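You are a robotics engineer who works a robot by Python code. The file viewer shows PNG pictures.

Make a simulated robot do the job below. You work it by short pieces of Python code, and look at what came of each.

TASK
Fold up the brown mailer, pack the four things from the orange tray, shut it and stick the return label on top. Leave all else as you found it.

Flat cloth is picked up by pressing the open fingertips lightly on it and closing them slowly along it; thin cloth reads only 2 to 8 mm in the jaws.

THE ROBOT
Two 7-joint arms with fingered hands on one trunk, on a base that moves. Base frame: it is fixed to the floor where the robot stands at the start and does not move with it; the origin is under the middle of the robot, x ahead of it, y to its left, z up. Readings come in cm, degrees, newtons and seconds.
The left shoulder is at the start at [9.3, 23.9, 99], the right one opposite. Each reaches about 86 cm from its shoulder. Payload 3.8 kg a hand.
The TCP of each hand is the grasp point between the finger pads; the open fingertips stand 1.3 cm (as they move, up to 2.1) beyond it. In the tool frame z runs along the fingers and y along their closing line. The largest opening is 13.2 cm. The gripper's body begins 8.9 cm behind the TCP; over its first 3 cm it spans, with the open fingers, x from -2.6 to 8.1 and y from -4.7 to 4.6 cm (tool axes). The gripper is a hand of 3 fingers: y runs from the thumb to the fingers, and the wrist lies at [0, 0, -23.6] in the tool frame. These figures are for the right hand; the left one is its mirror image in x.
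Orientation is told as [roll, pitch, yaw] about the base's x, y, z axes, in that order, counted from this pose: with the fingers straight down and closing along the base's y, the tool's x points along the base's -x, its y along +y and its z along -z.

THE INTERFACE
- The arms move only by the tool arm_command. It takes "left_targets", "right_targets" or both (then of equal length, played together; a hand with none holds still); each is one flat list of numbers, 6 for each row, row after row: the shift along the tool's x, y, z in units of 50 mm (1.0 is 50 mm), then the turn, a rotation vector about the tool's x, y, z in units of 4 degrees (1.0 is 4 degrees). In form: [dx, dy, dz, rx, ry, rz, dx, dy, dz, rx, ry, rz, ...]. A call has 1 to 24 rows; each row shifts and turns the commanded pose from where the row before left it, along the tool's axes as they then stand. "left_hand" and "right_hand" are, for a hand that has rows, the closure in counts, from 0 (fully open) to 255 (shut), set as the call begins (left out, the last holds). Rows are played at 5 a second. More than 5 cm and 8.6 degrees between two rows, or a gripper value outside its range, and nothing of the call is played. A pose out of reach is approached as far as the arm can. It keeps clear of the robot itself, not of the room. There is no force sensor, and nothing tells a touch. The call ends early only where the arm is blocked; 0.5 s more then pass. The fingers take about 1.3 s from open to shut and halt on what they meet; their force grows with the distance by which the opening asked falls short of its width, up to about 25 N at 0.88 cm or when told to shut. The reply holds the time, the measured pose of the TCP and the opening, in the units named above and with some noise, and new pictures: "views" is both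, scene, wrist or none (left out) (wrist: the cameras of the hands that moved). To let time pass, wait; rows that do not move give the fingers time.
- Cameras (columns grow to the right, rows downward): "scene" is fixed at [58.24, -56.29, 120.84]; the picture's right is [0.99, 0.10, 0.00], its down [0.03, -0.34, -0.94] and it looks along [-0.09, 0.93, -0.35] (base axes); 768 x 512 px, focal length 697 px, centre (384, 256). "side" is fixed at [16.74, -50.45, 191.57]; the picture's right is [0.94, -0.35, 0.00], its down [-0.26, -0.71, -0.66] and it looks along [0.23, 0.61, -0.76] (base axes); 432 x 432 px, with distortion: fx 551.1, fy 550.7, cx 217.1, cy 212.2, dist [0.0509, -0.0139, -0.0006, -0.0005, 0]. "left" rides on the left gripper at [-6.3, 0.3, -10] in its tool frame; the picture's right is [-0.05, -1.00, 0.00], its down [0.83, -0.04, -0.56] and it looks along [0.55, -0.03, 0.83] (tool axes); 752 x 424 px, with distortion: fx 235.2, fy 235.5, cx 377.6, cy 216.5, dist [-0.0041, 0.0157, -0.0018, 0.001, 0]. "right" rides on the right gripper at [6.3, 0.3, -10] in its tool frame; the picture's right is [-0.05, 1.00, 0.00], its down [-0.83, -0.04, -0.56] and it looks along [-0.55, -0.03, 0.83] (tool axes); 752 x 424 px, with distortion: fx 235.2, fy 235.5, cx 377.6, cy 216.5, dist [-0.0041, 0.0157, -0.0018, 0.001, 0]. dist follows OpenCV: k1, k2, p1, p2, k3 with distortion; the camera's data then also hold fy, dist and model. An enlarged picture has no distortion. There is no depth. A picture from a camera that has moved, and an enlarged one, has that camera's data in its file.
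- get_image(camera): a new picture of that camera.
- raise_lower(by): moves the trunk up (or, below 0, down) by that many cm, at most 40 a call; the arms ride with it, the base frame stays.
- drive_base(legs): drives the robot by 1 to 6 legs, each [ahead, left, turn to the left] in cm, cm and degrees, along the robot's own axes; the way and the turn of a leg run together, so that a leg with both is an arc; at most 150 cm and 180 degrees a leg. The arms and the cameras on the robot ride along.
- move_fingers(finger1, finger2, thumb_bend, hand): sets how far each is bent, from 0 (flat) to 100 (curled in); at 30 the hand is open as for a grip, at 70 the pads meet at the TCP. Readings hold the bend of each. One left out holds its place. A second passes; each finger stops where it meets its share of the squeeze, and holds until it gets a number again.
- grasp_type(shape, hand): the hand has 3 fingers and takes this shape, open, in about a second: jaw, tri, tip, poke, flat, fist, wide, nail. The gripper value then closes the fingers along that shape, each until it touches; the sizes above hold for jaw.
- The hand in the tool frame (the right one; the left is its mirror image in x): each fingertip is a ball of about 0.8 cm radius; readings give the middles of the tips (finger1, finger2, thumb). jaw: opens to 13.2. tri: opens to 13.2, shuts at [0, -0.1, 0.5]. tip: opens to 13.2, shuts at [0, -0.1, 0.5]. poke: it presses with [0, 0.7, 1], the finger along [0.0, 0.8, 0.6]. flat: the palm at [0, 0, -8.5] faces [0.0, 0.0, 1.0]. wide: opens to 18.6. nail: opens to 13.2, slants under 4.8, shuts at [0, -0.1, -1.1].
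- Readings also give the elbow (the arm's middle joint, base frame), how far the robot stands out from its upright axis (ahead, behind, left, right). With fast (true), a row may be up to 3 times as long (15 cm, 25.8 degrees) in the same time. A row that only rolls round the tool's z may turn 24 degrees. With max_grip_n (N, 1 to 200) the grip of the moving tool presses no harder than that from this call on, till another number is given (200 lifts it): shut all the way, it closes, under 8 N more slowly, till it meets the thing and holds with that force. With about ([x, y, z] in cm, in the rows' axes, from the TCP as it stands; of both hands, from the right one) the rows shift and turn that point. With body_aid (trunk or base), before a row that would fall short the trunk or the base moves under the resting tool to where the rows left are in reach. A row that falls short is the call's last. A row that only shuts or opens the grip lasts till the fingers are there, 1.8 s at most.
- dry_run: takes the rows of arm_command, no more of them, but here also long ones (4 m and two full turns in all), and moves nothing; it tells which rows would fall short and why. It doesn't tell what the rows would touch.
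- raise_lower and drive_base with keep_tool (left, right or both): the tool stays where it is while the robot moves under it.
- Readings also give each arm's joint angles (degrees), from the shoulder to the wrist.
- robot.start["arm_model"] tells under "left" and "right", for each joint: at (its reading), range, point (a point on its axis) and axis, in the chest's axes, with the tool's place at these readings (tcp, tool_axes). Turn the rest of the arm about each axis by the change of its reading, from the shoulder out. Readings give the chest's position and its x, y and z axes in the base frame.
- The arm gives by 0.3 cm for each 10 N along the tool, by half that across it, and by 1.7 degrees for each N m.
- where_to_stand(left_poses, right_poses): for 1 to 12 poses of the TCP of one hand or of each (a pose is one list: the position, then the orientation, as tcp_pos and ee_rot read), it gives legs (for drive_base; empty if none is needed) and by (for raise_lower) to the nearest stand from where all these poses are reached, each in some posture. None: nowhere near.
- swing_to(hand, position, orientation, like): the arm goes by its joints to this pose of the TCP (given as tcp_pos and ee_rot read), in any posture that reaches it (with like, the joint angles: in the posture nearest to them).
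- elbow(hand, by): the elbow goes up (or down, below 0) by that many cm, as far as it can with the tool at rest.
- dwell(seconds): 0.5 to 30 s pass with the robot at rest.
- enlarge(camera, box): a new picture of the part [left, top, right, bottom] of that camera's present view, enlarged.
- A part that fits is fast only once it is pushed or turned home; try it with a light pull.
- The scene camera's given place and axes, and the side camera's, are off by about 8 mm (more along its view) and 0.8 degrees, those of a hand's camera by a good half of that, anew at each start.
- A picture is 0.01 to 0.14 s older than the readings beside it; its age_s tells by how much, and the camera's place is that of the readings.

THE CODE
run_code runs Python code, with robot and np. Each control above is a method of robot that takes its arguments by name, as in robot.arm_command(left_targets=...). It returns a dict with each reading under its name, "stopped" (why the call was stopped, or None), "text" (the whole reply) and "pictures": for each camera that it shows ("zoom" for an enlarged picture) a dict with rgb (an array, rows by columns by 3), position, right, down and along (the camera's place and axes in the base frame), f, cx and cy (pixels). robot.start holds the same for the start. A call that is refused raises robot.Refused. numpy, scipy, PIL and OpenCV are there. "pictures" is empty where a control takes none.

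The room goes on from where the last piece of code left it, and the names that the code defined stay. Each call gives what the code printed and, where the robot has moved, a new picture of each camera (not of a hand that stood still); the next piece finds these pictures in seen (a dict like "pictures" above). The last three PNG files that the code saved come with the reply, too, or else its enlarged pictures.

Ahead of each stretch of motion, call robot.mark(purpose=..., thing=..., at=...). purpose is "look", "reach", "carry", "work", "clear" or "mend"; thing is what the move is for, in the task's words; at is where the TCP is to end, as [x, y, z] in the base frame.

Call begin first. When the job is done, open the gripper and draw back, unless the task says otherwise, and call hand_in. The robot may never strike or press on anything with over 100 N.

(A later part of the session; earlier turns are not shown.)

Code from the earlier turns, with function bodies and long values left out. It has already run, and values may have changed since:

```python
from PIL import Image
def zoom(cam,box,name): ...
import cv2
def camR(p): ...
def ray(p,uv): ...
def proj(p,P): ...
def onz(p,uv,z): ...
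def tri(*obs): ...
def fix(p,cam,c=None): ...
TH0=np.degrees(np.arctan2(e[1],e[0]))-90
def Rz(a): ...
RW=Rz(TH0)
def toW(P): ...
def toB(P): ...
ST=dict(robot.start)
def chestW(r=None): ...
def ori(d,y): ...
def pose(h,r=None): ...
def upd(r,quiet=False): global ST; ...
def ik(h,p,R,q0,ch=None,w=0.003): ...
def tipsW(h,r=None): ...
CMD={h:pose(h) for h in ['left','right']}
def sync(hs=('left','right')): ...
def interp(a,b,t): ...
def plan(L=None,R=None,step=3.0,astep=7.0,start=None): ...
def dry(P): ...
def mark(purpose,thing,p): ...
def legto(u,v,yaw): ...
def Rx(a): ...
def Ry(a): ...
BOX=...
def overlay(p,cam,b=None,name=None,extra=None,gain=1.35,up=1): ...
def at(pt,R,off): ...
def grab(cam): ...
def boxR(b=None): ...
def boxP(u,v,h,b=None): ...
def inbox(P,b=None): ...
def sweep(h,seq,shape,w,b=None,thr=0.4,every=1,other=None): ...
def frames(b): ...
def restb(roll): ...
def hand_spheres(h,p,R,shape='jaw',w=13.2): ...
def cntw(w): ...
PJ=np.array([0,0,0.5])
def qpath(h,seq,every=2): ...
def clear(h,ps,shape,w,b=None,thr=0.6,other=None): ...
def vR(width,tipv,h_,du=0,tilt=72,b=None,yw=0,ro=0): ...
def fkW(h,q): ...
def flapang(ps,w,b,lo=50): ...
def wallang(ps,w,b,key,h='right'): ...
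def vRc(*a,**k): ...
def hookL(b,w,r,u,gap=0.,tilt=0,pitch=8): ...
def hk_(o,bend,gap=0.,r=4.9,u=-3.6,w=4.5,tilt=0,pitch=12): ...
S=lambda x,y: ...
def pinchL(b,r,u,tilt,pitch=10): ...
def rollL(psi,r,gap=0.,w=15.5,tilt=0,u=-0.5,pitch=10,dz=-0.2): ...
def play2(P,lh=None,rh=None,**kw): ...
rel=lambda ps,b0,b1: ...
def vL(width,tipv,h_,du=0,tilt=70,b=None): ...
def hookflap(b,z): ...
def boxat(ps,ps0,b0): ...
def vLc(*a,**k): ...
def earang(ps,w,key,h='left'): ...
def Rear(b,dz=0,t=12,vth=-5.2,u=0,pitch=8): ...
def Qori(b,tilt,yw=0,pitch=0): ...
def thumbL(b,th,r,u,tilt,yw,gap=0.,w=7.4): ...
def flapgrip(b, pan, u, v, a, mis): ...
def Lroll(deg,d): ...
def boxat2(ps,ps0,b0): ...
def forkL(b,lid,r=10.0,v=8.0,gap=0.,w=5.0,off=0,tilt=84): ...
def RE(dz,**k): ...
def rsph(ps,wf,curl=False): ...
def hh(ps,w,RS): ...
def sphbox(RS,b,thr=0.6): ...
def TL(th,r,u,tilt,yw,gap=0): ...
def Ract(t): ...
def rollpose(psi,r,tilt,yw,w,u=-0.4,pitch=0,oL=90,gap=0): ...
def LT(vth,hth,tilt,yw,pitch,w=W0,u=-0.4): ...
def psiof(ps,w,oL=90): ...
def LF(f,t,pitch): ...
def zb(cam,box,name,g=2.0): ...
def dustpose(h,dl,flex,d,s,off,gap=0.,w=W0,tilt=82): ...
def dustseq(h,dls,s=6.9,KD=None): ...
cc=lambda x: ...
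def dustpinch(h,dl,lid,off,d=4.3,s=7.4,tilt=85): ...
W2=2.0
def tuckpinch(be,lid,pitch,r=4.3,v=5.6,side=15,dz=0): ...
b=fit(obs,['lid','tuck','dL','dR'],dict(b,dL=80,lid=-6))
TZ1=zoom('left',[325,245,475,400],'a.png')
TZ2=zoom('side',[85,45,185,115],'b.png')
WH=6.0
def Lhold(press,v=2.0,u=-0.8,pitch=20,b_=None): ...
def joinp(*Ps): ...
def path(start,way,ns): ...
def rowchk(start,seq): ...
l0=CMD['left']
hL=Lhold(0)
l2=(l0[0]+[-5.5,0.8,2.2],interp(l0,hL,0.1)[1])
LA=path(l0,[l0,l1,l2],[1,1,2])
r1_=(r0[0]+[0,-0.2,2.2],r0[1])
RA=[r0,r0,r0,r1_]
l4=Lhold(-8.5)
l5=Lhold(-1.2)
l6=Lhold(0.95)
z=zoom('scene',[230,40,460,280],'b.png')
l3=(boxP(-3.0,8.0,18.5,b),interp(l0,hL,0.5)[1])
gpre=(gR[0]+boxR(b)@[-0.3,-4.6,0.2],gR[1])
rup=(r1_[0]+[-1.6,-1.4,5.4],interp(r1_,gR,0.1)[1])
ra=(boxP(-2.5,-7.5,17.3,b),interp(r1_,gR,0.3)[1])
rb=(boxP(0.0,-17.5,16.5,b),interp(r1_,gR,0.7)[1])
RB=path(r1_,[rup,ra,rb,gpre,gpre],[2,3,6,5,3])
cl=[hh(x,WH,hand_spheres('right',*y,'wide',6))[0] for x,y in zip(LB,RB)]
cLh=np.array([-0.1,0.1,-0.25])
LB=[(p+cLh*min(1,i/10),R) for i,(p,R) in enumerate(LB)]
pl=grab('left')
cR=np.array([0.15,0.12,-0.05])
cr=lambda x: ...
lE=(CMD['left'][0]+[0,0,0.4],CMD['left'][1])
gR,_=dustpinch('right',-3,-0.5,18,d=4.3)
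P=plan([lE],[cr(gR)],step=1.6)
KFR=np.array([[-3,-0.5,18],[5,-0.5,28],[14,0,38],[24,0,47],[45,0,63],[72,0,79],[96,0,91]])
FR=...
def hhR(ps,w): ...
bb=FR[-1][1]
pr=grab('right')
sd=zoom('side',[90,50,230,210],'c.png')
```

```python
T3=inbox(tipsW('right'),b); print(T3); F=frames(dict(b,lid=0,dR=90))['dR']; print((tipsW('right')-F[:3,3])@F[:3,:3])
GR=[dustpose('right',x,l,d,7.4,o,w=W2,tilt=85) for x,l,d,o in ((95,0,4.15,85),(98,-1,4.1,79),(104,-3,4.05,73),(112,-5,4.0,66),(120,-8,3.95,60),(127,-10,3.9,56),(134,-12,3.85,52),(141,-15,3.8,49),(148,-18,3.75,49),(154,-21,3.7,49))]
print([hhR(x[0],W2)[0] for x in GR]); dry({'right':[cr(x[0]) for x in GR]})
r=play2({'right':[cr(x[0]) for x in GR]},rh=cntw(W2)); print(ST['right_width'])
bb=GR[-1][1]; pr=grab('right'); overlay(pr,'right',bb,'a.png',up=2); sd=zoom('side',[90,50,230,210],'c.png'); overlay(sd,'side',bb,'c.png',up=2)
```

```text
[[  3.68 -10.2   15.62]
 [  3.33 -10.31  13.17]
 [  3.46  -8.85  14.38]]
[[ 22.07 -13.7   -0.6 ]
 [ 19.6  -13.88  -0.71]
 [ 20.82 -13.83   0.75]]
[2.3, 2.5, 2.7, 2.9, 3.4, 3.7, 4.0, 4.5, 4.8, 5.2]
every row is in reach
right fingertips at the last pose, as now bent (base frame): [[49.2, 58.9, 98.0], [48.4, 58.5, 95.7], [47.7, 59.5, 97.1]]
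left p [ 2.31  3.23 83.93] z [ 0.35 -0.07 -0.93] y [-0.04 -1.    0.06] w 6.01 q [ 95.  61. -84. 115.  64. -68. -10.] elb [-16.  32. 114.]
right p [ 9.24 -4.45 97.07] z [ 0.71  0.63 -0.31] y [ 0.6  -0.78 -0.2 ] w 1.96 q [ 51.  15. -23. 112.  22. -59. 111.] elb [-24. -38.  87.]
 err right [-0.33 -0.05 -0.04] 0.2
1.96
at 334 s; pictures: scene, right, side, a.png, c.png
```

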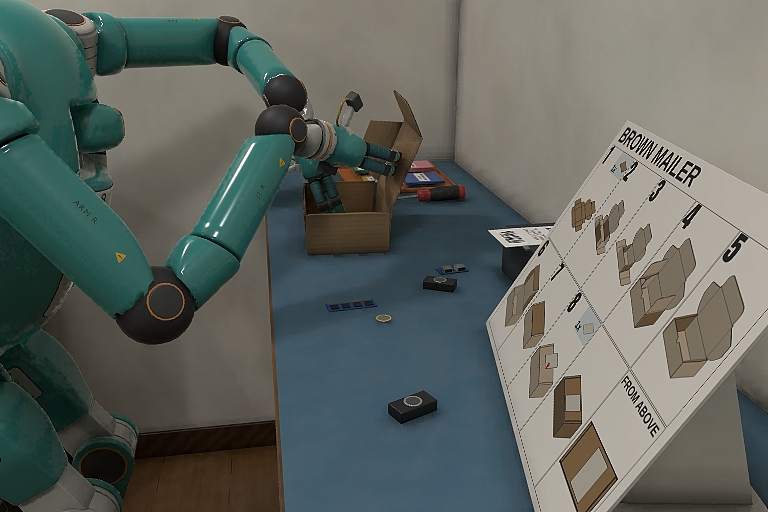

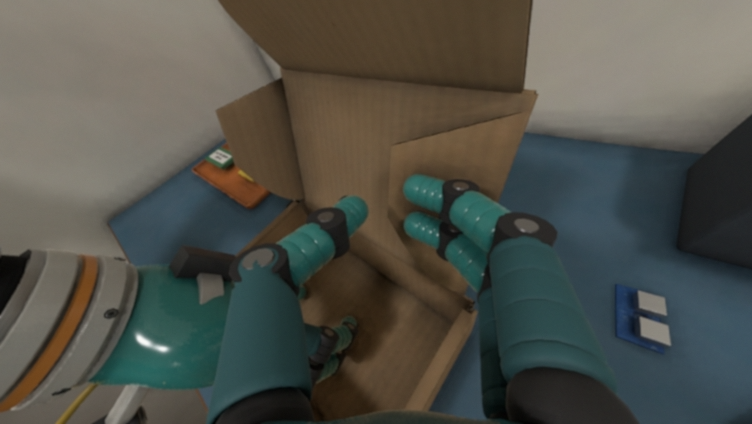

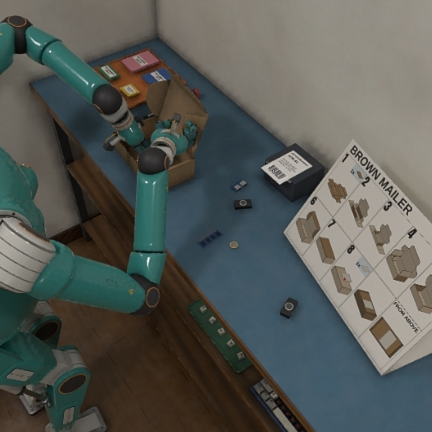

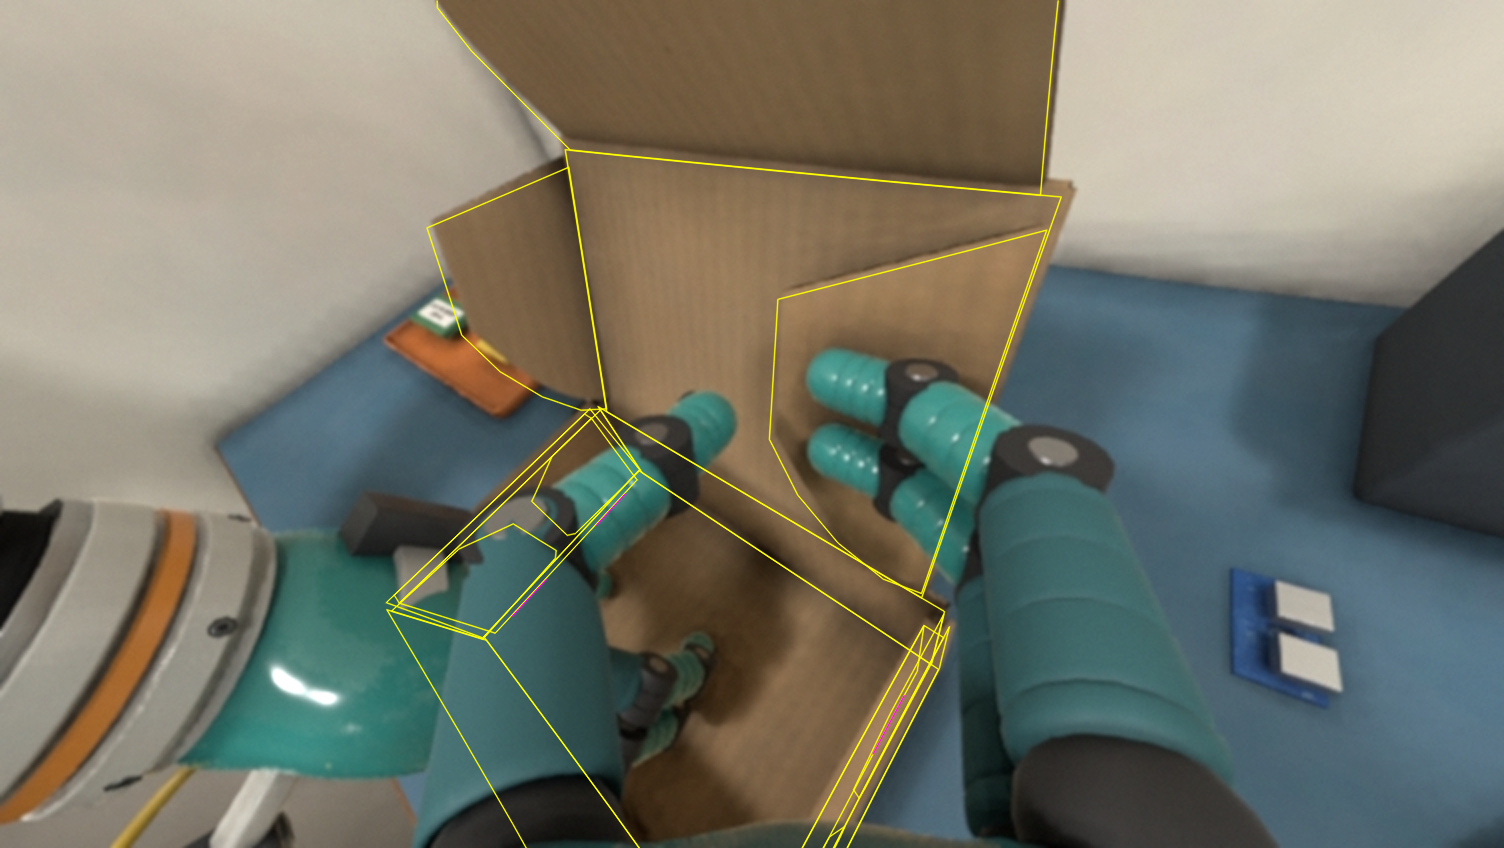

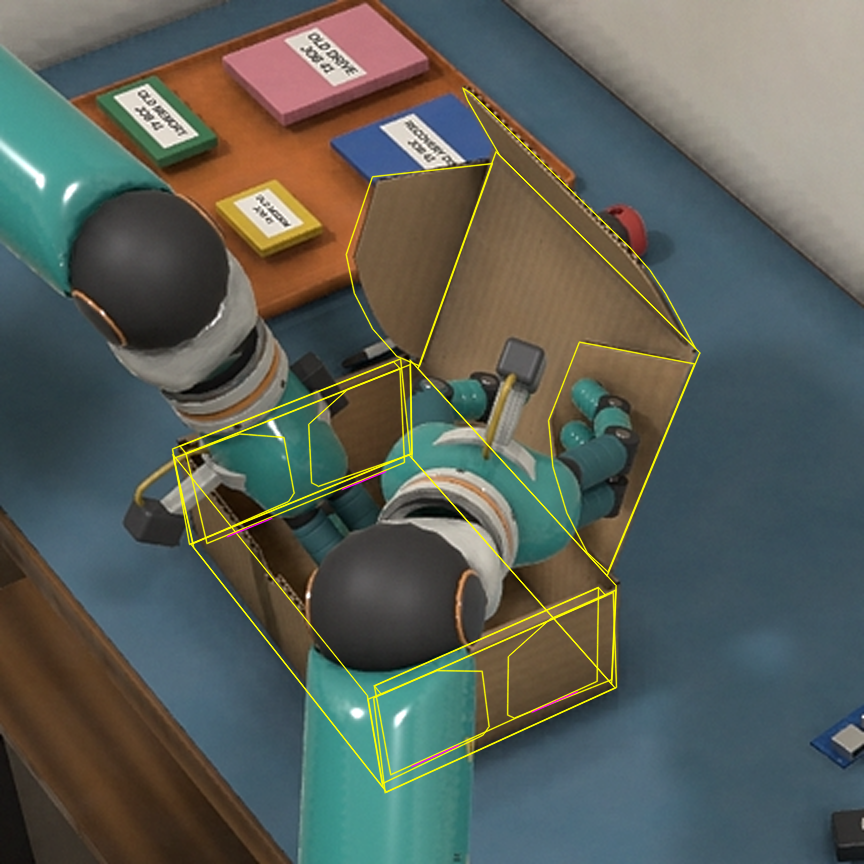

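```python
A=lambda x,y:(150+(x+.5)/2.2-.5,(y+.5)/2.2-.5); Bq=lambda x,y:((x+.5)/2.2-.5,(y+.5)/2.2-.5)
q1=fix(TZ1,'left'); q2=fix(TZ2,'side'); q3=fix(sd,'side')
M={'blue':[(A(183,178),q3,S(525,158)),(A(417,226),q3,S(403,207)),(A(412,441),q3,S(330,144)),(A(189,372),q3,S(455,96))],
'pink':[(A(174,458),q2,Bq(704,290)),(A(441,544),q2,Bq(449,390)),(A(434,713),q2,Bq(342,290)),(A(178,616),q2,Bq(592,196))],
'yellow':[(A(556,303),q2,Bq(517,586)),(A(692,335),q2,Bq(411,630)),(A(677,485),q2,Bq(331,548)),(A(548,444),q2,Bq(435,506))],
'green':[(A(560,595),q2,Bq(332,431)),(A(684,636),q2,Bq(230,472)),(A(665,815),q2,Bq(121,360)),(A(547,773),q2,Bq(223,323))]}
for k,v in M.items():
    print(k)
    for a,q,c in v:
        X,e=tri((q1,a),(q,c)); print('  tri',toW(X).round(1),e.round(2),' L@83.9',toW(onz(q1,a,83.9)).round(1)[:2],' S@83.9',toW(onz(q,c,83.9)).round(1)[:2])
print(ST['stands out'],ST['robot x, y, heading']); print(robot.start['text'][:1500])
```

```text
blue
  tri [29.9 30.6 83. ] [0.06 0.06]  L@83.9 [29.4 30. ]  S@83.9 [29.1 29.5]
  tri [20.7 29.6 83.8] [0.06 0.06]  L@83.9 [20.7 29.5]  S@83.9 [20.5 29.5]
  tri [21.1 39.4 82.4] [0. 0.]  L@83.9 [20.6 38. ]  S@83.9 [20.2 37.5]
  tri [30.4 39.7 82.1] [0.01 0.01]  L@83.9 [29.3 38.1]  S@83.9 [29.1 37.4]
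pink
  tri [30.5 42.9 83.2] [0.05 0.05]  L@83.9 [30.1 42.2]  S@83.9 [29.9 42. ]
  tri [19.4 42.  83.8] [0.03 0.03]  L@83.9 [19.4 42. ]  S@83.9 [19.4 41.9]
  tri [19.4 49.9 83.7] [0.09 0.09]  L@83.9 [19.3 49.7]  S@83.9 [19.3 49.4]
  tri [31.9 53.6 80.9] [0.05 0.05]  L@83.9 [30.1 49.8]  S@83.9 [29.7 49.5]
yellow
  tri [16.  31.5 83.3] [0.03 0.03]  L@83.9 [15.9 31. ]  S@83.9 [15.6 30.7]
  tri [11.7 31.1 83.6] [0.02 0.02]  L@83.9 [11.6 30.9]  S@83.9 [11.5 30.7]
  tri [11.7 36.7 83.6] [0.09 0.09]  L@83.9 [11.6 36.5]  S@83.9 [11.5 36.2]
  tri [16.  37.  83.3] [0.02 0.02]  L@83.9 [15.8 36.4]  S@83.9 [15.6 36.2]
green
  tri [15.2 43.  83.2] [0.06 0.06]  L@83.9 [15.1 42.4]  S@83.9 [14.8 42.1]
  tri [10.9 42.5 83.6] [0.11 0.11]  L@83.9 [10.9 42.3]  S@83.9 [10.8 41.9]
  tri [10.9 50.2 83.9] [0.07 0.07]  L@83.9 [10.8 50.3]  S@83.9 [10.8 50. ]
  tri [15.1 50.9 83.4] [0.12 0.12]  L@83.9 [15.  50.5]  S@83.9 [14.8 50. ]
[61.4, 28.0, 49.1, 34.1] [-6.83, 38.24, 14.8]
t: 0.0
left_tcp_pos: [32.85, 48.77, 112.05]
left_ee_rot: [0.0, 0.0, 0.0]
left_width: 13.19
left_shape: jaw
left_bend: [30.0, 30.0, 30.0]
left_fingertips: [[-1.16, 7.3, 0.47], [1.14, 7.44, 0.51], [-0.01, -7.45, 0.44]]
left_joint angles: [64.6, 141.8, -16.0, 83.9, -45.9, 113.5, -89.9]
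left_elbow: [6.16, 46.84, 121.98]
right_tcp_pos: [37.12, 2.26, 112.12]
right_ee_rot: [0.0, 0.0, -0.1]
right_width: 13.2
right_shape: jaw
right_bend: [30.0, 30.0, 30.0]
right_fingertips: [[1.2, 7.38, 0.5], [-1.2, 7.45, 0.49], [0.02, -7.43, 0.4]]
right_joint angles: [156.6, 39.4, -61.9, 82.8, 126.0, -115.2, 1.8]
right_elbow: [35.33, -24.05, 121.48]
trunk travel left (down, up): [-30.0, 18.2]
robot x, y, heading: [-0.12, 0.27, 0.1]
stands out: [43.9, 28.9, 57.1, 30.9]
chest position: [5.58, -0.01, 100.08]
chest axes: [[0.8433, 0.0, -0.5375], [0.0, 1.0, 0.0], [0.5375, 0.0, 0.8433]]
at 334 s; pictures: none, as the robot has not moved
```

```python
sdf=grab('side'); scf=grab('scene')
def grid(p,cam,name,z,us,vs,up=2):
    q=fix(p,cam); im=cv2.resize(np.clip(np.asarray(p['rgb'])*1.8,0,255).astype(np.uint8),None,fx=up,fy=up,interpolation=cv2.INTER_CUBIC)
    for zz,col in z:
        for u in us:
            P=toB(np.array([[u,v,zz] for v in np.linspace(vs[0],vs[1],12)])); uv=proj(q,P)*up
            cv2.polylines(im,[np.round(uv).astype(np.int32)],False,col,1,cv2.LINE_AA)
    Image.fromarray(im).save(name)
grid(sdf,'side','a.png',[(0,(255,255,0)),(30,(0,255,255)),(55,(255,0,255))],[-10.35],(-70,58))
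grid(scf,'scene','b.png',[(0,(255,255,0)),(30,(0,255,255)),(55,(255,0,255))],[-10.35],(-70,58),up=1.5)
```

```text
at 334 s; pictures: a.png, b.png
```

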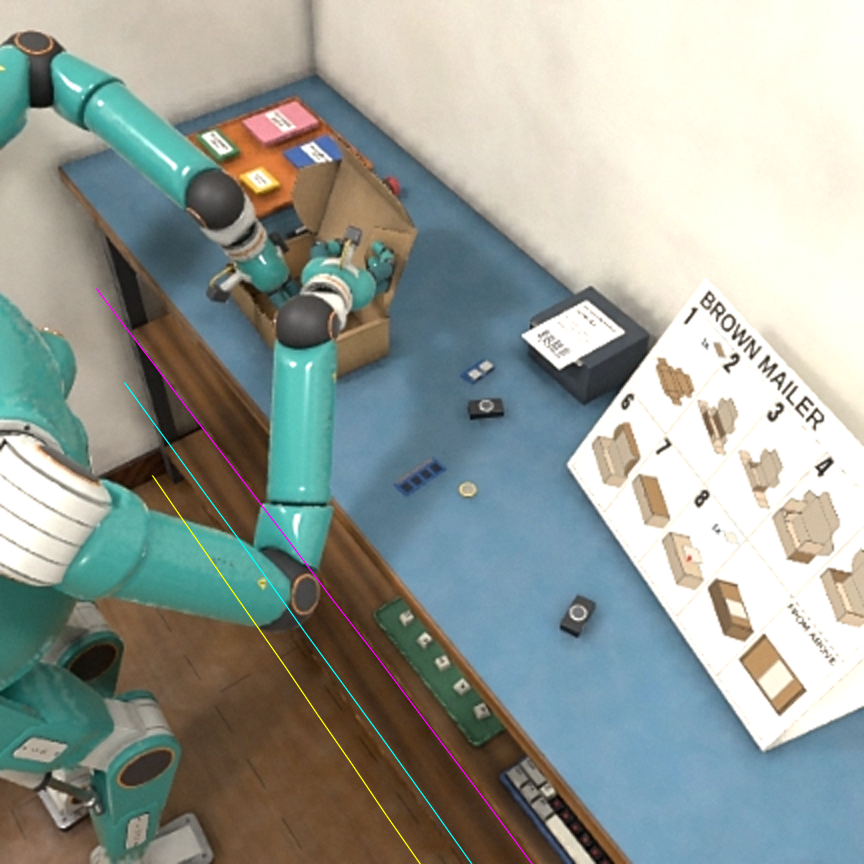

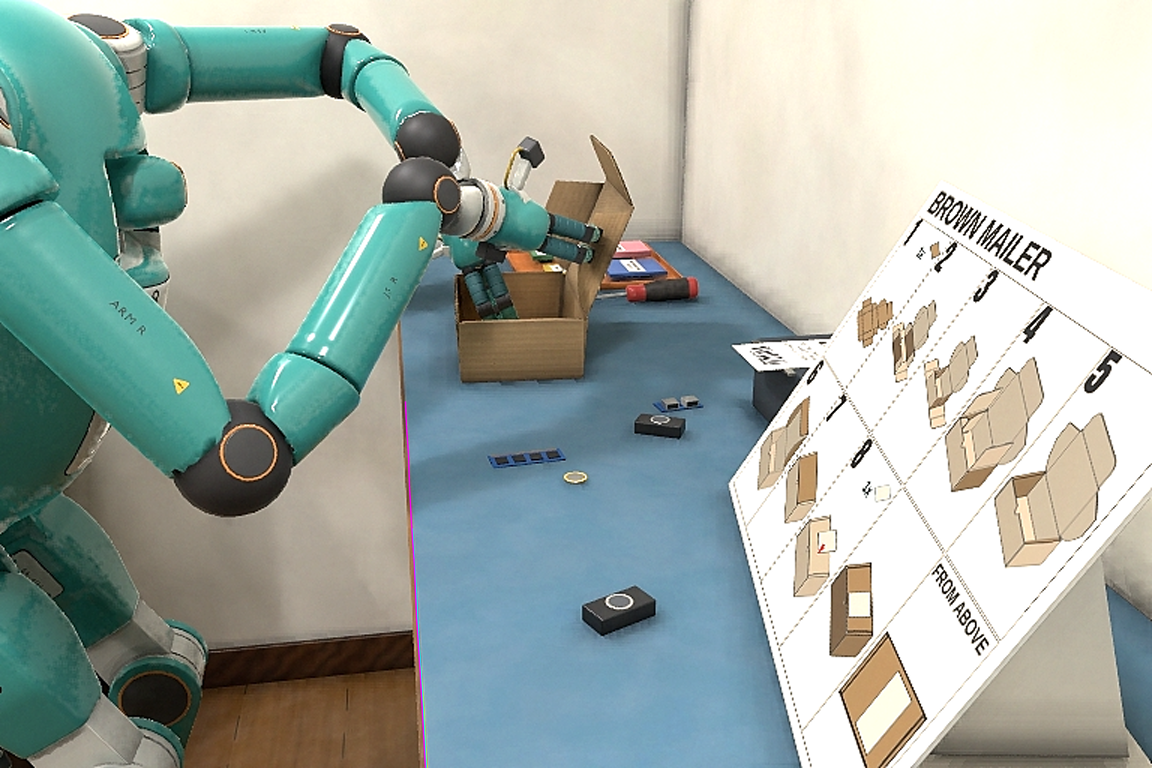

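```python
def robW(r=None):
    x,y,hd=(r or ST)['robot x, y, heading']; p=toW([x,y,0]); return p[0],p[1],hd-TH0
R0=robW(); R1=(-39.,-3.,-15.); print(R0)
def ride(ps,A,Bq):
    M=Rz(Bq[2]-A[2]); return M@(np.array(ps[0])-[A[0],A[1],0])+[Bq[0],Bq[1],0],M@ps[1]
chN=ride(chestW(),R0,R1)
def Lpick(u,v,z,yaw=0,pitch=7): return at([u,v,z],Rz(yaw)@Ry(-pitch)@ori([0,0,-1],[0,-1,0]),PJ)
ITEM={'blue':(24.95,33.9,8.4),'pink':(24.75,45.85,7.7),'yellow':(13.7,33.75,5.5),'green':(12.95,46.3,8.0)}
q=np.array(ST['left_joint angles'])
for k,(u,v,w) in list(ITEM.items())+[('box',(3,1.4,0)),('front',(-3,3,0))]:
    for z in (83.5,93):
        qq,e,el=ik('left',*Lpick(u,v,z),q,chN); print(k,z,qq.round(0),round(e,2),el.round(0))
qq,e,el=ik('left',*vL(14.6,9.0,4.3),q,chN); print('vL',qq.round(0),round(e,2),el.round(0))
qr=np.array([72,26,-43,92,72,-60,-24.])
for nm,p,R in (('close0',boxP(8.5,3,24),Ry(-18)@Rx(20)@ori([0,0,-1],[1,0,0])),('close1',boxP(-4,3,10),Ry(-45)@Rx(20)@ori([0,0,-1],[1,0,0])),('label',np.array([23,-27,89.5]),Ry(-75)@ori([0,0,-1],[1,0,0])),('label2',np.array([-2,0,90]),Ry(-75)@ori([0,0,-1],[1,0,0]))):
    qq,e,el=ik('right',p,R,qr,chN); print(nm,qq.round(0),round(e,2),el.round(0))
```

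```text
(np.float64(-48.91151531285257), np.float64(-10.164939322252977), np.float64(-0.10664487192962824))
blue 83.5 [ 81.  88. -78.  79.  98. -65. -66.] 0.0 [ -5.  42. 116.]
blue 93 [ 91.  93. -76.  80. 100. -77. -67.] 0.0 [ -6.  43. 120.]
pink 83.5 [ 73.  91. -74.  62. 107. -66. -88.] 0.0 [ -7.  44. 116.]
pink 93 [ 85.  96. -75.  63. 106. -77. -88.] 0.0 [ -8.  44. 119.]
yellow 83.5 [ 86. 106. -91. 108.  93. -56. -53.] 0.0 [-13.  46. 121.]
yellow 93 [ 96. 111. -86. 109. 100. -71. -56.] 0.0 [-15.  47. 123.]
green 83.5 [ 85. 112. -99.  94. 108. -51. -80.] 0.0 [-16.  48. 122.]
green 93 [ 97. 118. -94.  95. 107. -68. -80.] 0.0 [-19.  48. 124.]
box 83.5 [ 96.  63. -84. 129.  75. -78.  14.] 0.0 [  3.  30. 115.]
box 93 [107.  68. -78. 130.  91. -84.  11.] 0.0 [  2.  31. 120.]
front 83.5 [ 94.  64. -84. 141.  72. -81.  25.] 0.0 [  3.  31. 114.]
front 93 [109.  69. -78. 142.  91. -83.  22.] 0.0 [  2.  32. 121.]
vL [  5.  62.   2. 111. 128. -59.  10.] 0.0 [-22.  47.  97.]
close0 [105.  10. -40.  80.  67. -97.  64.] 0.0 [ -7. -27. 112.]
close1 [  52.   -5.  -52.  125.   -1. -103.   49.] 0.0 [-22. -23.  86.]
label [ 40.   1.  -6. 101.  -2. -45.   4.] 0.0 [-27. -28.  83.]
label2 [ 41.   2. -76. 121. -51. -94.  58.] 0.0 [-28. -26.  83.]
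at 334 s; pictures: none, as the robot has not moved
```

```python
R1=(-41.,-4.,-15.); b.update(lid=-6,dR=76,dL=74,tuck=47); BOX.update(b)
r0=CMD['right']; l0=CMD['left']; bsave=b['lid']; b['lid']=0.
e1,_=dustpose('right',128,-10,4.1,7.6,48,w=3.6,tilt=82); e2,_=dustpose('right',100,-3,4.5,8.0,44,w=3.6,tilt=79); e3,_=dustpose('right',74,-2,5.9,8.6,38,gap=0.5,w=3.6,tilt=75); b['lid']=bsave
rpark=(np.array([-3,-19,101.]),ori([0.42,0.78,-0.46],[0.88,-0.47,0]))
RS_=path(r0,[e1,e2,e3,rpark],[2,2,2,4]); 
lpost=Lpick(22,33,97); lpre=ride(lpost,R1,R0); print(lpre[0],ride(rpark,R0,R1)[0])
la=(l0[0]+[-0.3,0,2.2],l0[1]); lb=(boxP(-3.6,2.2,11.5,b),interp(l0,lpre,0.12)[1]); lc=(boxP(-5.5,15,14,b),interp(l0,lpre,0.45)[1])
LS_=[l0]*5+path(l0,[la,lb,lc,lpre],[1,3,4,7]); RS_+=[rpark]*(len(LS_)-len(RS_))
print(rowchk(l0,LS_),rowchk(r0,RS_)); sweep('left',LS_[6:],'wide',WH,b,thr=2.0); print('R'); sweep('right',RS_[5:],'wide',3.6,b,thr=1.5)
print([hh(x,WH,hand_spheres('right',*y,'wide',3.6))[0] for x,y in zip(LS_,RS_)])
qpath('left',LS_); qpath('right',RS_); dry({'left':LS_,'right':RS_})
# hands during the drive
for t in np.linspace(0,1,5):
    Rt=tuple(np.array(R0)+(np.array(R1)-R0)*t); print(clear('left',ride(lpre,R0,Rt),'wide',10,b,4),clear('right',ride(rpark,R0,Rt),'wide',3.6,b,4))
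```

```text
[ 2.4  41.77 97.5 ] [  1.1  -24.34 101.  ]
(np.float64(3.7), np.float64(1.8)) (np.float64(2.8), np.float64(4.0))
   left 0 {'bL': ('th_d', 1.98), 'iL': ('th_d', 1.98)}
R
   right 0 {'dR': ('f1_tip', 0.4)}
[4.8, 4.3, 4.6, 5.1, 6.5, 7.4, 9.1, 10.3, 12.1, 17.7, 20.7, 23.8, 26.9, 30.5, 34.1, 37.7, 41.3, 45.0, 48.6, 52.3]
left q min [ 94.  61. -84.  82.  64. -81. -66.] max [104.  97. -76. 123. 101. -66.  -9.] err 0.0 elbow z min 113.0 v ext 43.0
right q min [ 42.  16. -25. 115.  21. -64.  86.] max [ 49.  51.  -7. 132.  76. -55. 111.] err 0.0 elbow z min 86.0 v ext 57.0
every row is in reach
left fingertips at the last pose, as now bent (base frame): [[30.4, 97.7, 97.1], [32.5, 98.9, 97.4], [27.6, 105.0, 97.4]]
right fingertips at the last pose, as now bent (base frame): [[41.5, 42.0, 101.8], [41.2, 40.9, 99.7], [37.8, 42.2, 100.8]]
{} {}
{} {}
{} {}
{} {}
{} {}
at 334 s; pictures: scene, side
```

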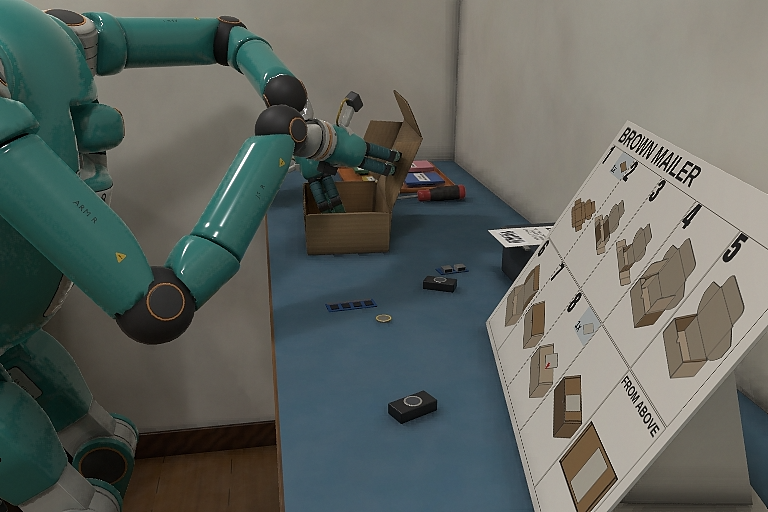

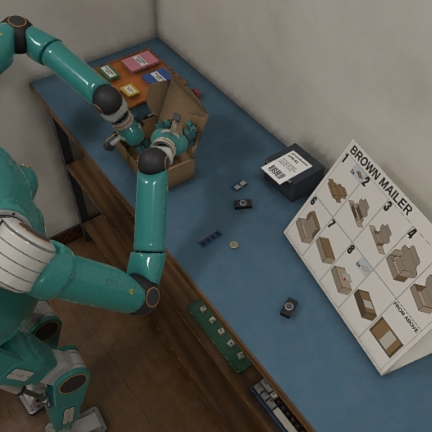

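```python
LS_=[l0]*6+path(l0,[la,lb,lc,lpre],[1,3,4,7]); RS_=RS_[:10]+[rpark]*(len(LS_)-10)
mark('clear','brown mailer',lpre[0])
r=play2({'left':LS_,'right':RS_},rh=cntw(3.6))
mark('reach','recovery disc on the orange tray',lpost[0])
leg=legto(*R1); print(leg)
r=upd(robot.drive_base(legs=[leg])); sync(); print(robW())
pl=grab('left'); sd=zoom('side',[90,50,230,210],'c.png'); overlay(sd,'side',b,'c.png',up=2)
Image.fromarray(cv2.resize(np.asarray(pl['rgb']),None,fx=2,fy=2,interpolation=cv2.INTER_CUBIC)).save('a.png')
```

```text
left p [ 2.65 41.77 97.79] z [ 0.12  0.03 -0.99] y [ 0.26 -0.97 -0.  ] w 6.07 q [ 96.  95. -77.  81. 100. -82. -66.] elb [-30.  43. 121.]
right p [ -3.24 -18.84 101.17] z [ 0.42  0.78 -0.46] y [ 0.88 -0.47  0.  ] w 3.57 q [ 42.  55.  -9. 132.  77. -60.  87.] elb [-29. -58.  97.]
 err left [ 0.25 -0.    0.29] 0.2
 err right [-0.24  0.16  0.17] 0.0
[7.052330566185197, 7.1715785609140745, -14.893355128070372]
left p [21.92 33.4  97.67] z [ 0.12  0.   -0.99] y [ 0.01 -1.   -0.  ] w 6.07 q [ 96.  95. -77.  81. 100. -82. -66.] elb [ -9.  42. 121.]
right p [  0.99 -23.96 100.92] z [ 0.6   0.65 -0.46] y [ 0.73 -0.68  0.  ] w 3.57 q [ 42.  55.  -9. 132.  77. -60.  87.] elb [-33. -55.  96.]
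(np.float64(-41.13216023529998), np.float64(-3.9158326199028997), np.float64(-14.506644871929629))
at 341 s; pictures: scene, right, left, side, c.png, a.png
```

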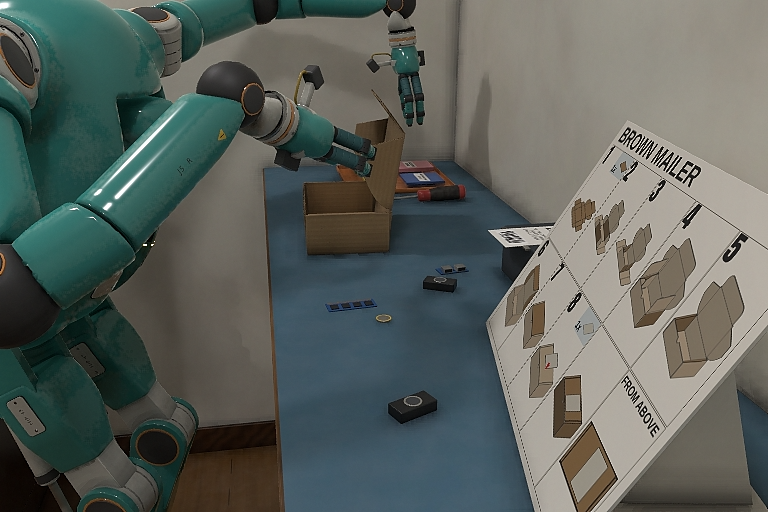

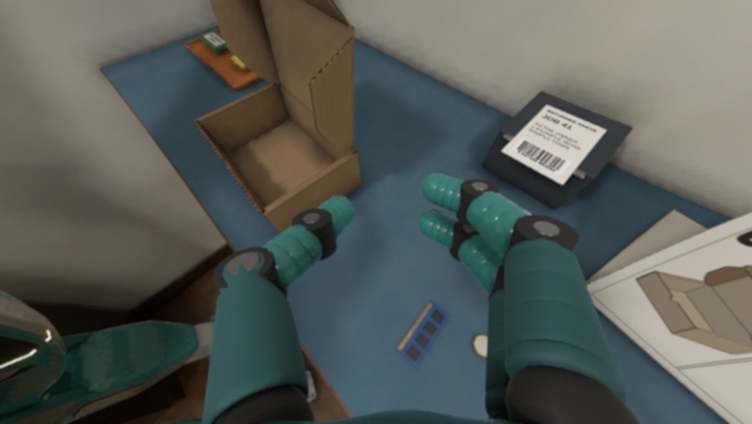

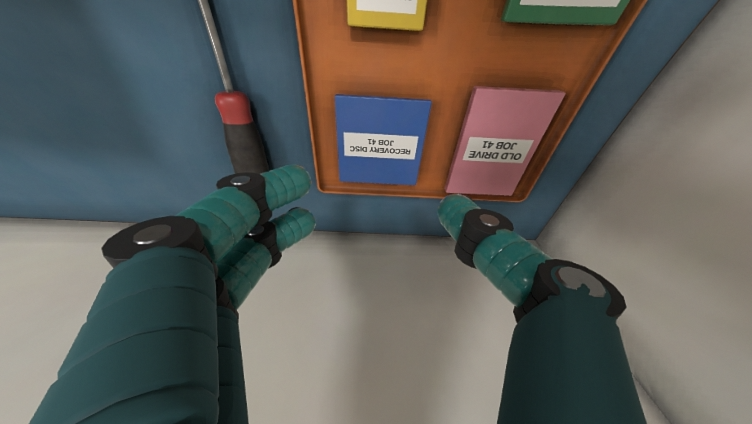

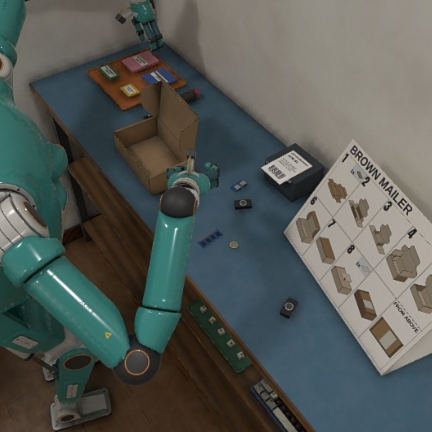

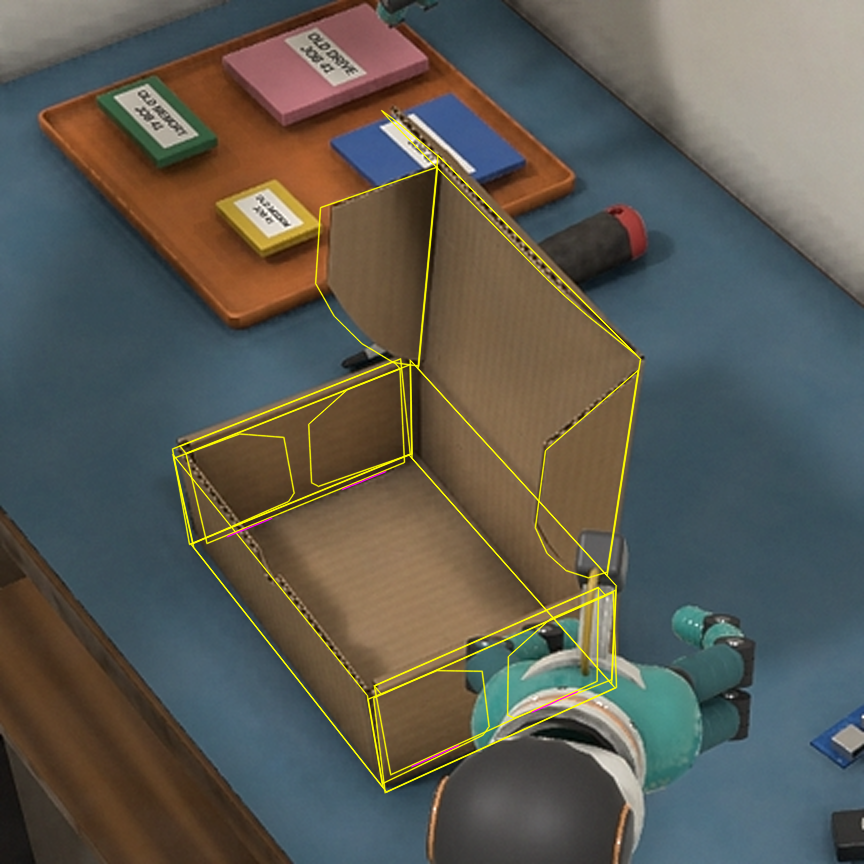

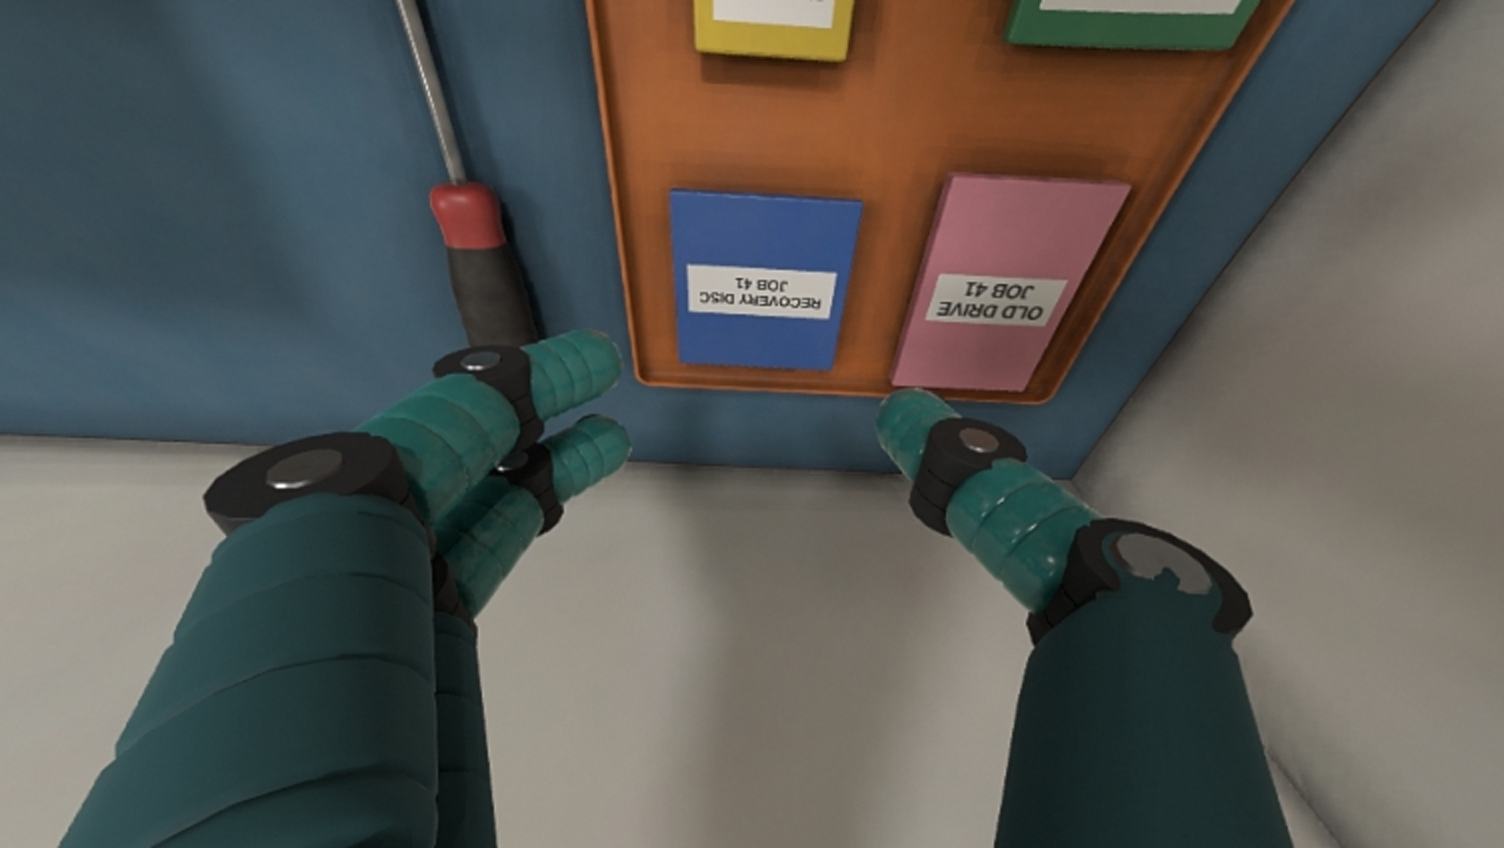

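```python
def zup(cam,box,name,up=2,g=1.5):
    z=robot.enlarge(camera=cam,box=box)['pictures']['zoom']; Image.fromarray(cv2.resize(np.clip(np.asarray(z['rgb'])*g,0,255).astype(np.uint8),None,fx=up,fy=up,interpolation=cv2.INTER_CUBIC)).save(name); return z
TS3=zup('scene',[375,140,465,205],'b.png'); TL3=zup('left',[290,0,650,210],'a.png')
```

```text
at 341 s; pictures: b.png, a.png
```

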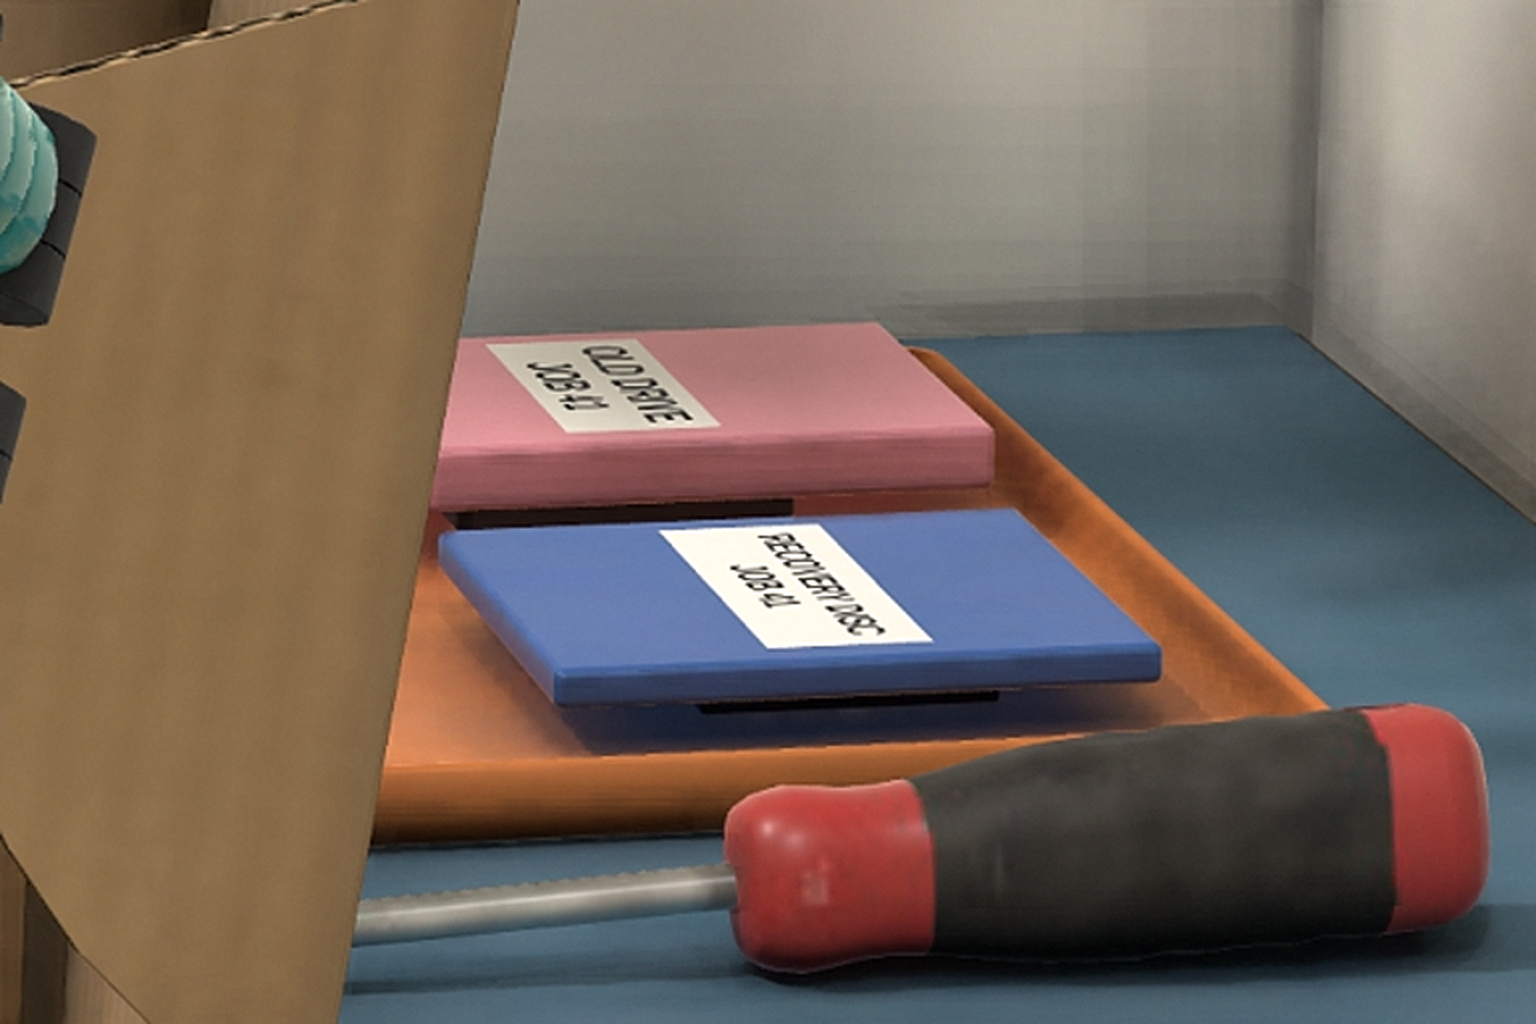

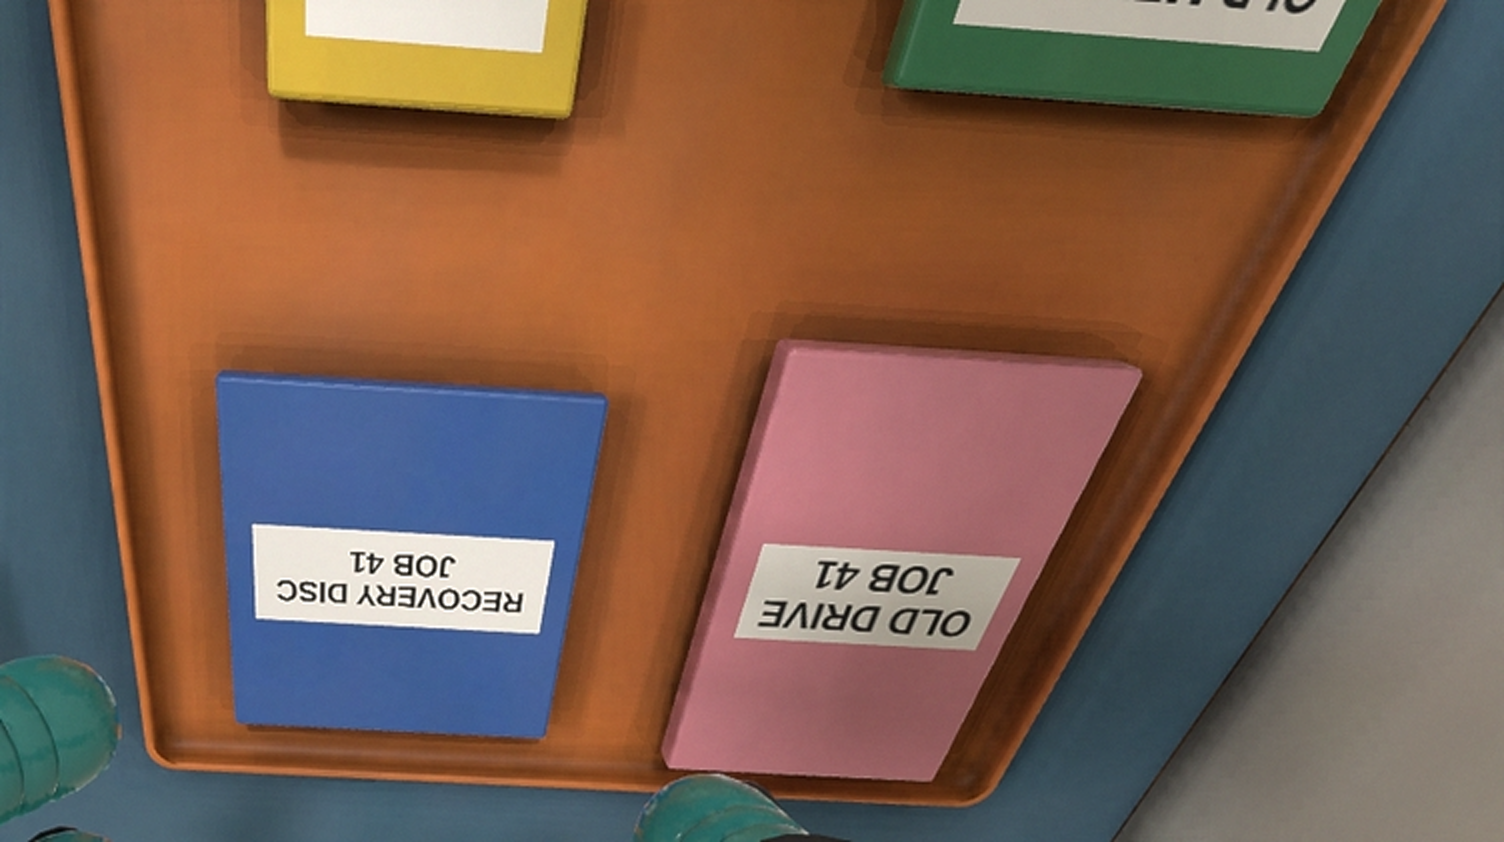

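```python
qs=fix(TS3,'scene'); ql=fix(TL3,'left'); H=lambda x,y:((x+.5)/2-.5,(y+.5)/2-.5)
PTS={'blueFR':((217,379),(557,673),(557,705)),'blueFL':((607,403),(439,535),(439,561)),'blueBL':((545,739),(1015,508),None),'blueBR':((237,723),(1161,645),(1161,680)),
'blabFR':((252,523),(767,648),None),'blabFL':((554,541),(659,531),None),'blabBL':((539,633),(818,524),None),'blabBR':((256,619),(933,641),None),
'pinkBR':((672,769),(993,427),(993,485)),'pinkBL':((932,781),(877,323),None),'plabFR':((763,544),(567,432),None),'plabFL':((1021,558),(486,344),None),'plabBL':((976,650),(636,339),None),'plabBR':((734,636),(720,426),None)}
for k,(a,c,d) in PTS.items():
    X,e=tri((ql,H(*a)),(qs,H(*c))); s=''
    if d:
        o,v=ray(qs,H(*d)); t=((X-o)[:2]@v[:2])/(v[:2]@v[:2]); s='bottom z %.2f'%(o[2]+t*v[2])
    print(k,toW(X).round(2),e.round(2),s)
for nm,uv,z in (('pinkFR',(790,348),84.2),('pinkFL',(1141,374),84.2),('yelBR',(270,97),83.8),('yelBL',(570,119),83.8),('grBR',(893,88),84.0),('grBL',(1320,117),84.0),('rimR',(95,300),83.0),('rimRin',(103,300),83.0),('rimL',(1195,430),83.0)):
    print(nm,toW(onz(ql,H(*uv),z)).round(2))
# rim height from the scene: outer top edge and foot of the right rim
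for uv in ((600,757),(600,838)):
    o,v=ray(qs,H(*uv)); o=toW(o); v=RW.T@v; t=(27.2-o[1])/v[1]; print((o+t*v).round(2))
```

```text
blueFR [20.56 29.34 83.91] [0.12 0.12] bottom z 83.41
blueFL [20.53 37.87 83.87] [0.11 0.11] bottom z 83.45
blueBL [29.23 37.93 83.95] [0.12 0.12] 
blueBR [29.24 29.4  83.96] [0.11 0.11] bottom z 83.39
blabFR [23.67 29.99 83.97] [0.09 0.09] 
blabFL [23.66 37.22 83.96] [0.09 0.09] 
blabBL [26.06 37.24 83.98] [0.09 0.09] 
blabBR [26.09 30.02 83.99] [0.11 0.11] 
pinkBR [29.76 41.56 84.34] [0.11 0.11] bottom z 83.38
pinkBL [29.7  49.   84.34] [0.11 0.11] 
plabFR [23.28 42.08 84.36] [0.08 0.08] 
plabFL [23.26 48.35 84.34] [0.07 0.07] 
plabBL [25.68 48.38 84.34] [0.08 0.08] 
plabBR [25.65 42.09 84.37] [0.09 0.09] 
pinkFR [19.27 41.39 84.2 ]
pinkFL [19.3  49.02 84.2 ]
yelBR [15.83 30.55 83.8 ]
yelBL [15.81 36.15 83.8 ]
grBR [15.   41.92 84.  ]
grBL [14.92 49.98 84.  ]
rimR [19.5  26.65 83.  ]
rimRin [19.49 26.82 83.  ]
rimL [20.6  51.83 83.  ]
[20.62 27.2  83.21]
[20.63 27.2  82.06]
at 341 s; pictures: none, as the robot has not moved
```

```python
ITEM={'blue':(24.9,33.63,8.7,8.5,83.4,83.97),'pink':(24.5,45.27,10.45,7.45,83.38,84.35),'yellow':(13.7,33.35,4.25,5.6,83.4,84.0),'green':(12.9,45.9,4.2,8.0,83.4,84.3)}
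gp=Lpick(24.5,45.15,83.95,pitch=7)
hi=(gp[0]+[-0.4,0,3.2],gp[1]); mid=(gp[0]+[-1.0,-2.5,8.0],gp[1])
cL=np.array([-0.2,0,-0.3])
P=plan([cc(mid),cc(hi)],None,step=[3,2]); qpath('left',P['left']+[cc(gp)],1); dry({'left':P['left']+[cc(gp)]})
mark('reach','old drive',gp[0])
r=play2(P,lh=cntw(9.0)); print(tipsW('left'))
pl=grab('left')
def itemov(p,cam,name,items=None,up=2,extra=None):
    q=fix(p,cam); im=cv2.resize(np.clip(np.asarray(p['rgb'])*1.3,0,255).astype(np.uint8),None,fx=up,fy=up,interpolation=cv2.INTER_CUBIC)
    for k,(u,v,lu,lv,z0,z1) in (items or ITEM).items():
        cs=np.array([[u+a*lu/2,v+c*lv/2,z1] for a,c in ((-1,-1),(1,-1),(1,1),(-1,1),(-1,-1))]); Pn=np.vstack([np.linspace(cs[i],cs[i+1],6) for i in range(4)])
        if (((toB(Pn)-q['position'])@camR(q)[2])<1).any(): continue
        uv=(proj(q,toB(Pn))+.5)*up-.5
        if abs(uv).max()<5000: cv2.polylines(im,[np.round(uv*8).astype(np.int32)],False,(255,255,0),1,cv2.LINE_AA,3)
    if extra is not None:
        for uv in (proj(q,toB(np.atleast_2d(extra)))+.5)*up-.5: cv2.drawMarker(im,(int(uv[0]),int(uv[1])),(255,0,0),cv2.MARKER_CROSS,13,1)
    Image.fromarray(im).save(name)
itemov(pl,'left','a.png',extra=tipsW('left')); z=zoom('scene',[375,120,465,195],'b.png'); itemov(z,'scene','b.png',up=1,extra=tipsW('left'))
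```

```text
left q min [ 78.  87. -81.  55. 101. -80. -92.] max [ 93.  95. -78.  78. 110. -66. -71.] err 0.0 elbow z min 115.0 v ext 43.0
every row is in reach
left fingertips at the last pose, as now bent (base frame): [[49.5, 106.5, 83.6], [51.8, 107.1, 83.9], [48.6, 114.3, 83.9]]
left p [23.85 45.02 87.47] z [ 0.12  0.   -0.99] y [ 0.01 -1.    0.  ] w 8.76 q [ 80.  90. -78.  58. 107. -70. -90.] elb [ -8.  42. 117.]
right p [  0.94 -23.97 100.97] z [ 0.6   0.65 -0.46] y [ 0.73 -0.68  0.  ] w 3.57 q [ 42.  55.  -9. 132.  77. -60.  87.] elb [-33. -55.  96.]
 err left [ 0.02 -0.13  0.12] 0.3
[[22.78 39.84 86.84]
 [25.19 39.82 87.02]
 [23.95 50.3  87.07]]
at 343 s; pictures: scene, left, side, a.png, b.png
```

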